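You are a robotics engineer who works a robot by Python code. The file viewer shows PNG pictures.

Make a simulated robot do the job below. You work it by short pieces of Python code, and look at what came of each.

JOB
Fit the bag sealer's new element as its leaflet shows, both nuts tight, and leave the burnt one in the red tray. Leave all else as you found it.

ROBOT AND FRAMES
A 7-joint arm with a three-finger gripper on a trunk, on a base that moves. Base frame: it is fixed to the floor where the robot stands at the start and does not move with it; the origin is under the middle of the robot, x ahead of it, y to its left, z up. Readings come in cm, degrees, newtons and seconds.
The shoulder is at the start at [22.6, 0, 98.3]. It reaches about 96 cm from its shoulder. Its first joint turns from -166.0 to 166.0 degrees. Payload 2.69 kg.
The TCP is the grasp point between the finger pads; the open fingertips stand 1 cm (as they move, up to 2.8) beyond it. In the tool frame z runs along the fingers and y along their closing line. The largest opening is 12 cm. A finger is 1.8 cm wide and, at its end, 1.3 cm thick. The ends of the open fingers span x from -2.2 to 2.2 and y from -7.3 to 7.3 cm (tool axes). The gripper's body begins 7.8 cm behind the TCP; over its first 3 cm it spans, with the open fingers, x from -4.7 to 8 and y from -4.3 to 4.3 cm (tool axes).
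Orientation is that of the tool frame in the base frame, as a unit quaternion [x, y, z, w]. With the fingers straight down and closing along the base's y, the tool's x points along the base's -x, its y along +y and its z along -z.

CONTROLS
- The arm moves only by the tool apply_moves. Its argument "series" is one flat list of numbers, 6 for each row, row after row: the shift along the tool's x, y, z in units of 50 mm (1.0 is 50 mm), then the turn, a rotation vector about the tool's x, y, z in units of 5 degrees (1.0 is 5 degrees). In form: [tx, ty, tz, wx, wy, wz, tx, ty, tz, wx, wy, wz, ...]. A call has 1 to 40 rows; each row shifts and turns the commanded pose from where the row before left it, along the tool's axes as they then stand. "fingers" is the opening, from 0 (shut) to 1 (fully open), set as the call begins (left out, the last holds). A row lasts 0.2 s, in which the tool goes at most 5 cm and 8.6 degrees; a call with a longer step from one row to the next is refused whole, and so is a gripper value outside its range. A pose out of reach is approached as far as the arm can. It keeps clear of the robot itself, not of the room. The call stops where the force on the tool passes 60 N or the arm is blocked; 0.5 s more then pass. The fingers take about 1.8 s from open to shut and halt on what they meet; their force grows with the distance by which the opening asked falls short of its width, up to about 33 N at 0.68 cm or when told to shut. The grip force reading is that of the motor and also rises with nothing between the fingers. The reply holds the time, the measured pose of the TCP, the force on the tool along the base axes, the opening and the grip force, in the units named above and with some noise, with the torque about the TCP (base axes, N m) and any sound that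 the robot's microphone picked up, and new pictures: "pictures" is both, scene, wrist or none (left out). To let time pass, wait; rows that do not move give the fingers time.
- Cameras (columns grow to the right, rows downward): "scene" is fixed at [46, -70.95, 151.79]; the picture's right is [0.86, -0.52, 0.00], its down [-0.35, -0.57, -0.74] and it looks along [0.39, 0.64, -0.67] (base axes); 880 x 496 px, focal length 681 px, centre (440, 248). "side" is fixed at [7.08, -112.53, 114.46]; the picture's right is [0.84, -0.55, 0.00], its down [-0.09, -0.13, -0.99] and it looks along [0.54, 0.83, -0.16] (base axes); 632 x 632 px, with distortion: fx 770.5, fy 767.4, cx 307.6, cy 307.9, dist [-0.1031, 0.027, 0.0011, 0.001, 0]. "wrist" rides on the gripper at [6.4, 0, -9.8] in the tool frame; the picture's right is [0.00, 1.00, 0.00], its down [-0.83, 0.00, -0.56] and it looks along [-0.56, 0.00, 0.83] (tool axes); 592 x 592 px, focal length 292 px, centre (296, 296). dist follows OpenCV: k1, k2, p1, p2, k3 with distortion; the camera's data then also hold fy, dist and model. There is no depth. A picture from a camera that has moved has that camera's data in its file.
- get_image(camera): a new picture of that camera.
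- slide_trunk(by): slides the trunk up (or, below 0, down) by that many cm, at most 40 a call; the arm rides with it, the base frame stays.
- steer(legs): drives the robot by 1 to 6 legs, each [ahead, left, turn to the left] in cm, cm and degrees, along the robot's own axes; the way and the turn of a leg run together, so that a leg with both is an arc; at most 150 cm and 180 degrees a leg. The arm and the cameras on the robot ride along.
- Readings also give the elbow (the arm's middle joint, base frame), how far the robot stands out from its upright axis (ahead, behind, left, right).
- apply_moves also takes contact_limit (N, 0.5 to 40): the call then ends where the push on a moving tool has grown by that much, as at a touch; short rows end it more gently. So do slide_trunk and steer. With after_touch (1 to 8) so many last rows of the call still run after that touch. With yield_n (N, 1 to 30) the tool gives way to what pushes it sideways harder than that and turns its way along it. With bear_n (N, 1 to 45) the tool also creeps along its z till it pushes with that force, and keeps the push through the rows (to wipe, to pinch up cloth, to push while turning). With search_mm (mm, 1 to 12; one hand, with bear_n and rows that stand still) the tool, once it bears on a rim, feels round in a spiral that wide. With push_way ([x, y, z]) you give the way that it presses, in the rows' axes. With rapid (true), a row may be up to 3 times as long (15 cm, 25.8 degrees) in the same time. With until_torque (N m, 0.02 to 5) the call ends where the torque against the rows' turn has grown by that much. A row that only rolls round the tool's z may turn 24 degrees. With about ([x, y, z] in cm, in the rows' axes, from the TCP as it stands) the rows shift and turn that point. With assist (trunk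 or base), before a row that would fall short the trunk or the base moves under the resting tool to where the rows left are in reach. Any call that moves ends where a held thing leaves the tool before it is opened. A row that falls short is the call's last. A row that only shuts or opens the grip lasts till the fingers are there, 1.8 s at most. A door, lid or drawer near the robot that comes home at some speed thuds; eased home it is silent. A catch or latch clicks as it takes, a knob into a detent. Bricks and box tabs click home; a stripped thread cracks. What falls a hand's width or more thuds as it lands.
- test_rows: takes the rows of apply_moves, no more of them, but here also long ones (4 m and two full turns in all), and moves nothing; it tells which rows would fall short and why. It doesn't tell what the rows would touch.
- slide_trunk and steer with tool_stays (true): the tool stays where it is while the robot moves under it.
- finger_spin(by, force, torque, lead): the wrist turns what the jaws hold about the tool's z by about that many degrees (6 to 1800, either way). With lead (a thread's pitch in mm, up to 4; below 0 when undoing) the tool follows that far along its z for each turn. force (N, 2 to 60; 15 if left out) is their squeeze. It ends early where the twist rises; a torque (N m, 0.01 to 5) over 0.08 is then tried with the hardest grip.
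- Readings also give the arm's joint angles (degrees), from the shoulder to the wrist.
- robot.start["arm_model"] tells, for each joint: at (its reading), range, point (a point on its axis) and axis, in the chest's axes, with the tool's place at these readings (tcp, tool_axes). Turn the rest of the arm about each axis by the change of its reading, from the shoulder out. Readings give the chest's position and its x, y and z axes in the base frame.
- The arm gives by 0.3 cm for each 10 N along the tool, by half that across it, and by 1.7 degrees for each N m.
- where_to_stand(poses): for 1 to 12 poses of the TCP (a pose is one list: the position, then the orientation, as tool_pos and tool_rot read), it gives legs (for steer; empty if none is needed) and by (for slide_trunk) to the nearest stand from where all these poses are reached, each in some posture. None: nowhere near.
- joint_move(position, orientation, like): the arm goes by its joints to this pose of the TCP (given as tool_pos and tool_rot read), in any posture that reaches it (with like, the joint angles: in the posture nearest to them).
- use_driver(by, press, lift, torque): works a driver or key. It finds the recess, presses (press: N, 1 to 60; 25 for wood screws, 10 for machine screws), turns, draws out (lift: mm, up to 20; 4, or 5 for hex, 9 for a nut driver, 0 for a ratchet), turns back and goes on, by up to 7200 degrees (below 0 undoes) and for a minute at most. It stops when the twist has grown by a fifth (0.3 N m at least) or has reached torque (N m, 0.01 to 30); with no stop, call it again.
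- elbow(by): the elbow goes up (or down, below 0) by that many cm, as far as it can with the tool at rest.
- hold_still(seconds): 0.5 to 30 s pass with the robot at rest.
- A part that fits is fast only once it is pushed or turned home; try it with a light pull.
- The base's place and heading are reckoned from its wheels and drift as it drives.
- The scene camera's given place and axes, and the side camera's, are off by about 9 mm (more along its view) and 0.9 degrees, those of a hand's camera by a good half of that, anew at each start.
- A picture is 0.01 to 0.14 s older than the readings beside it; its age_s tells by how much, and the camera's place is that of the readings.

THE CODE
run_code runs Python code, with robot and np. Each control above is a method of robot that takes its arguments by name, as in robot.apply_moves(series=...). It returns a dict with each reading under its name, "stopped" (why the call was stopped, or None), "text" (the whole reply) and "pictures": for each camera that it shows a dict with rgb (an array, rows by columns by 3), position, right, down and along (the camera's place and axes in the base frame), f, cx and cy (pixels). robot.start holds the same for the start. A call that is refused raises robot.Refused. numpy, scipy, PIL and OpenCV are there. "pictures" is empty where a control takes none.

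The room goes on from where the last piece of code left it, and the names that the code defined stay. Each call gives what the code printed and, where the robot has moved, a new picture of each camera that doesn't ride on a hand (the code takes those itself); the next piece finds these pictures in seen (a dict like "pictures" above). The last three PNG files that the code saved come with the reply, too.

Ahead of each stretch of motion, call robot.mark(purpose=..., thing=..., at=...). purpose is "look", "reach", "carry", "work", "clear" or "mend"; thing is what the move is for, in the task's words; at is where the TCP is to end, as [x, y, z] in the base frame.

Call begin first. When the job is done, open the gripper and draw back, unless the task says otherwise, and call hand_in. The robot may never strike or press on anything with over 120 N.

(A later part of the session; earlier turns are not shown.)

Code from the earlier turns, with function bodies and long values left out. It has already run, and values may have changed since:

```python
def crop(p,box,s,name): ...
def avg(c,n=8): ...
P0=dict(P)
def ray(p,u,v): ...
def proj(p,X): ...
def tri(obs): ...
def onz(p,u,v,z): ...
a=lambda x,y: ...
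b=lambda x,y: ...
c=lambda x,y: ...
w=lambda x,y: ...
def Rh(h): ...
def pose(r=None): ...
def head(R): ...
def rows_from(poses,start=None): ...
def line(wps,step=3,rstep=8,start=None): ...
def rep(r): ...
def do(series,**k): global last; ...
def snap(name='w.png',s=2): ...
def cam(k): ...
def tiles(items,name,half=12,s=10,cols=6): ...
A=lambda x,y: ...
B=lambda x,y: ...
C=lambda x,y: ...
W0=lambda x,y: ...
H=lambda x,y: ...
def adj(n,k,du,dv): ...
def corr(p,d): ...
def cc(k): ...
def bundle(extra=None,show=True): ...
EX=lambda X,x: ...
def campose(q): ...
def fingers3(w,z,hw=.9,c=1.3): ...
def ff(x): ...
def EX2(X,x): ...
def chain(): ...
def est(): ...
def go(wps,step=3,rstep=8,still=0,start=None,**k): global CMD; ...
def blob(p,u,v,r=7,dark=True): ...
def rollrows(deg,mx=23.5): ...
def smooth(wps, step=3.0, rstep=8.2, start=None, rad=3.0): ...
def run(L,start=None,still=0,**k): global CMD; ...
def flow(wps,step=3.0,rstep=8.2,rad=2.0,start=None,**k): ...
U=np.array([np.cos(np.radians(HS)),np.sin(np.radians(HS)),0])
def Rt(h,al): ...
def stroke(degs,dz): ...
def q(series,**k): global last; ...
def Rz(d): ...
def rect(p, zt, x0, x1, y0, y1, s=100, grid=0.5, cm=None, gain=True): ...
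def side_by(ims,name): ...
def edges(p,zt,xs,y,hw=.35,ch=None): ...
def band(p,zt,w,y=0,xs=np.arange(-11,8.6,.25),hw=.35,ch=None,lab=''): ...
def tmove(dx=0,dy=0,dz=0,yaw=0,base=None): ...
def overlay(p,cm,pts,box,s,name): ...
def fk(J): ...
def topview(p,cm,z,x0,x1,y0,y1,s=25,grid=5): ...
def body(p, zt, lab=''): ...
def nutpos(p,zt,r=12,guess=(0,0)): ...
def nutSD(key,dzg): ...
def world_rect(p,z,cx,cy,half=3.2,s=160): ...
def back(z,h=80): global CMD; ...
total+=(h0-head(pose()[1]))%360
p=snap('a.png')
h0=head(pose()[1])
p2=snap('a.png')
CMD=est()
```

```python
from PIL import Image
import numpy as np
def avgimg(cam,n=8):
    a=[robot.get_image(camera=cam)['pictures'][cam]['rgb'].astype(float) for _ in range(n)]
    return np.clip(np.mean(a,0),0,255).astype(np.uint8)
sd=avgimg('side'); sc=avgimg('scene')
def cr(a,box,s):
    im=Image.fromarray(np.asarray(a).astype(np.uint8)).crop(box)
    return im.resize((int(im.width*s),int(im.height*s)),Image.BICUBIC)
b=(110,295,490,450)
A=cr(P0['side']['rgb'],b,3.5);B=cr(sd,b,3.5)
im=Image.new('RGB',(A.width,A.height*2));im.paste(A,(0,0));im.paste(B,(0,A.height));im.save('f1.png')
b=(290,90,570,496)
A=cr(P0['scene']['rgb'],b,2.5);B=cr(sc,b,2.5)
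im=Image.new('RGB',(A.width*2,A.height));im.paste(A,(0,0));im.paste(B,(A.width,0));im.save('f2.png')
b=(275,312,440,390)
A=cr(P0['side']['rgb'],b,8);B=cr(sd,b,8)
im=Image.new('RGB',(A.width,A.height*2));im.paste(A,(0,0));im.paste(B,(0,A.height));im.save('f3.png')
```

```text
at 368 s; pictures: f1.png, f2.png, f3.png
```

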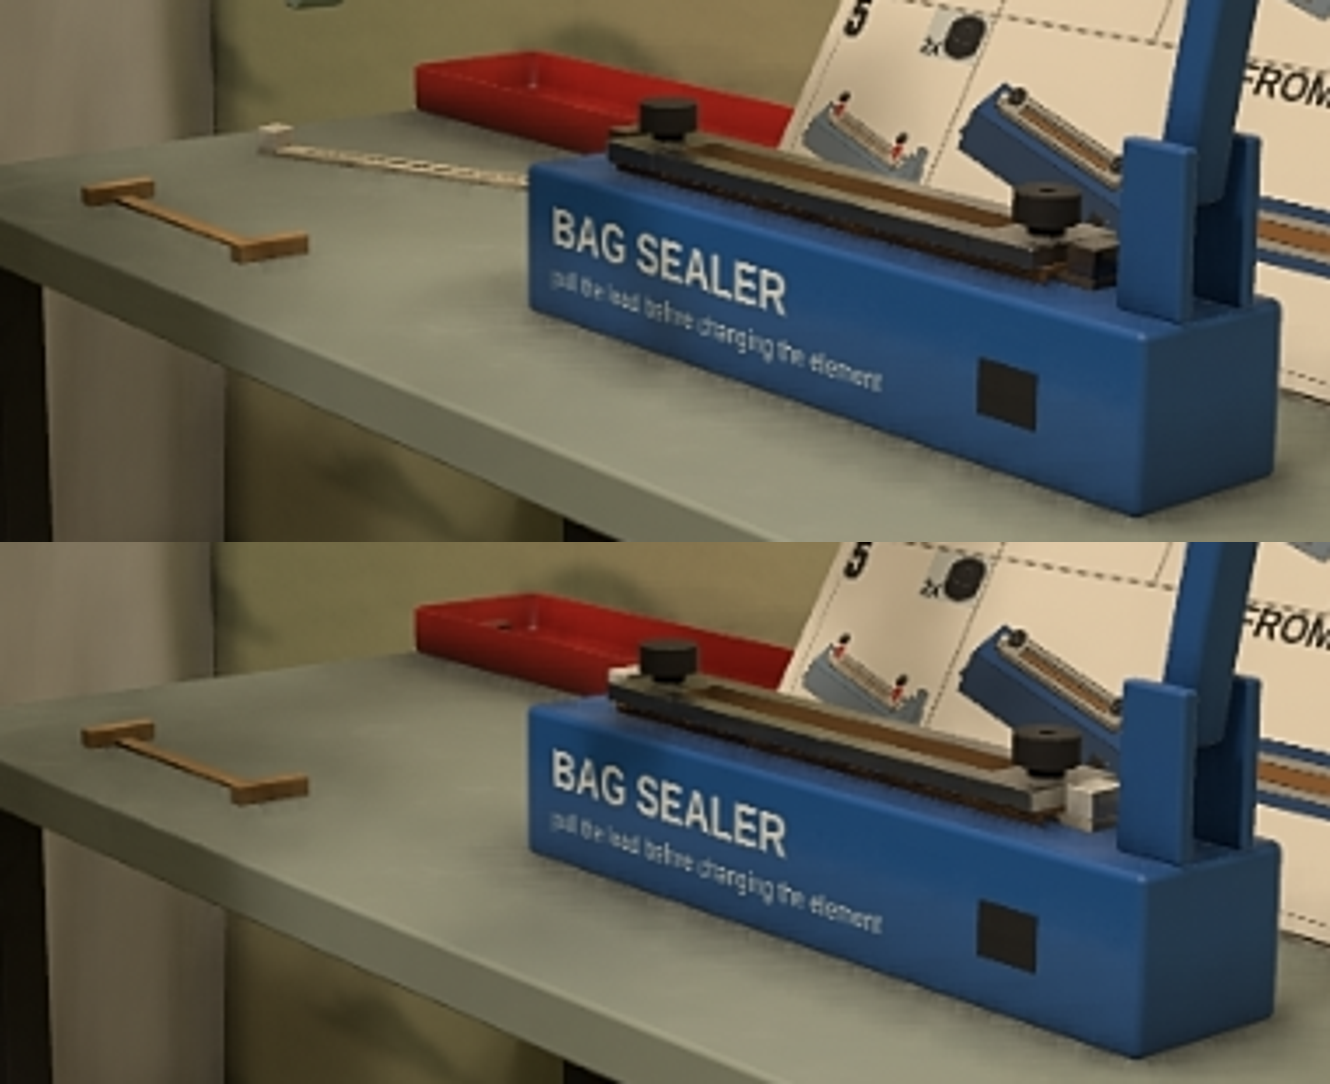

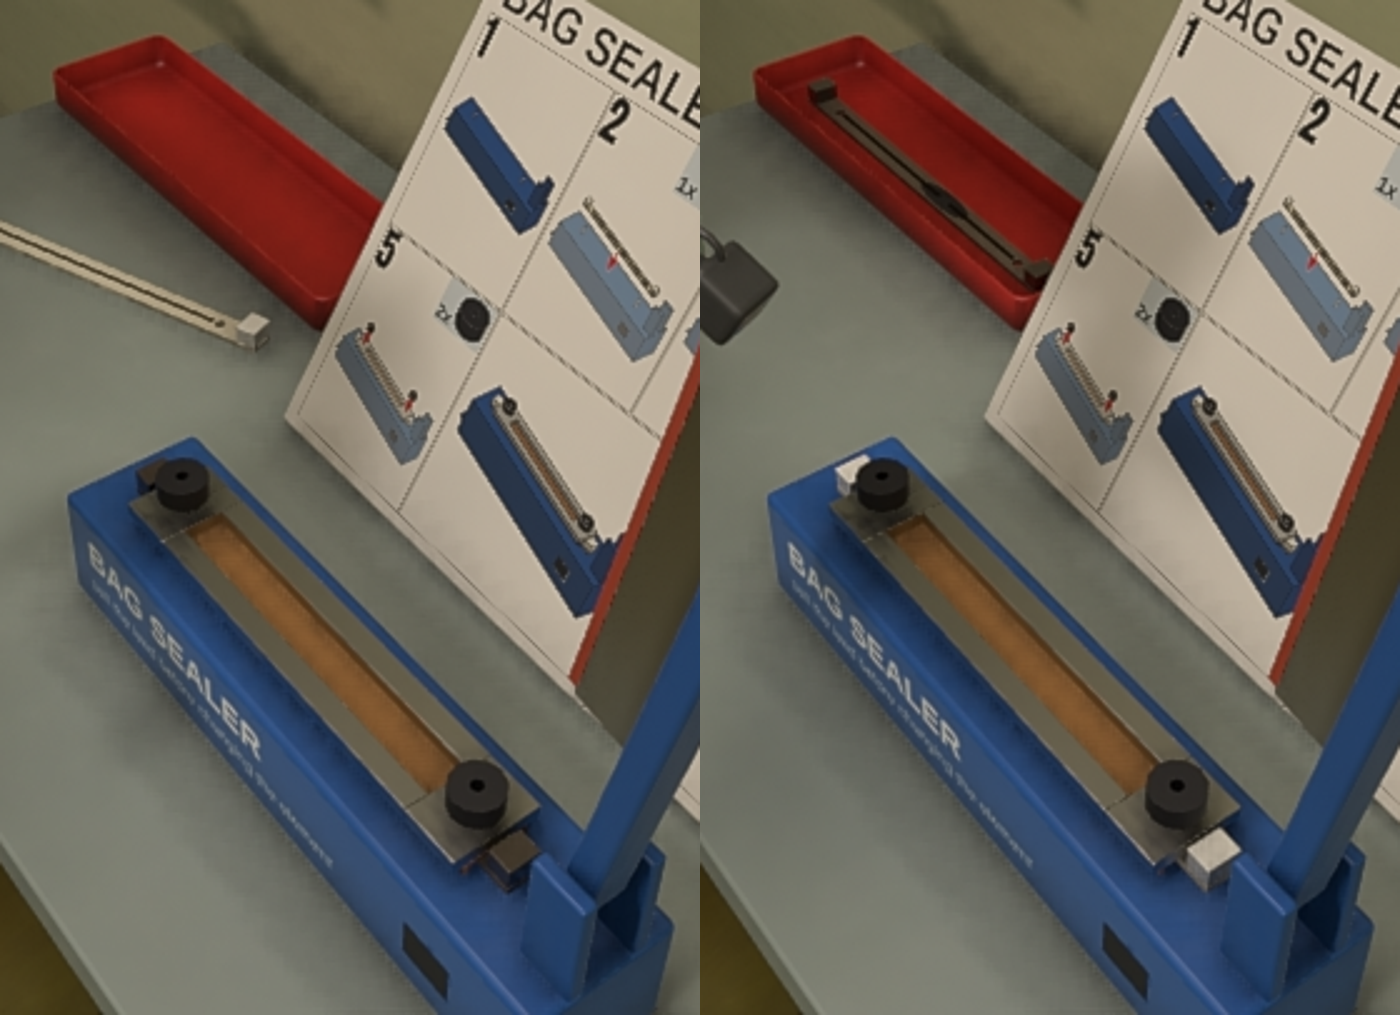

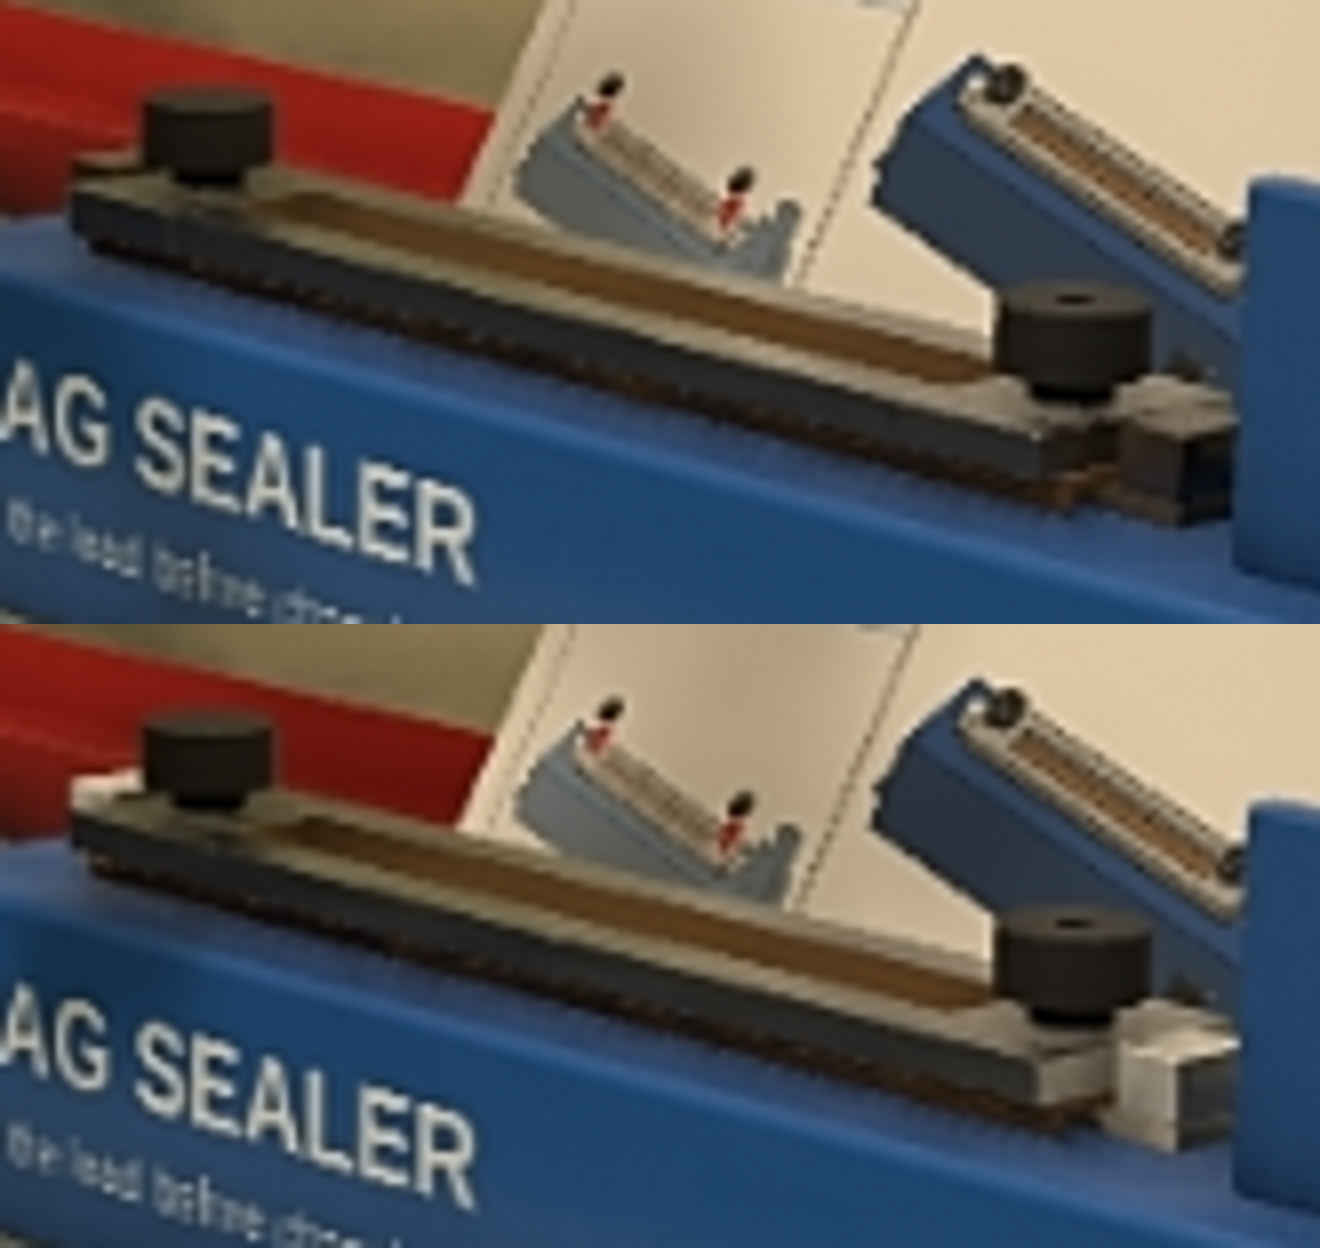

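Request:
hand_in()

```text
Handed in.
```

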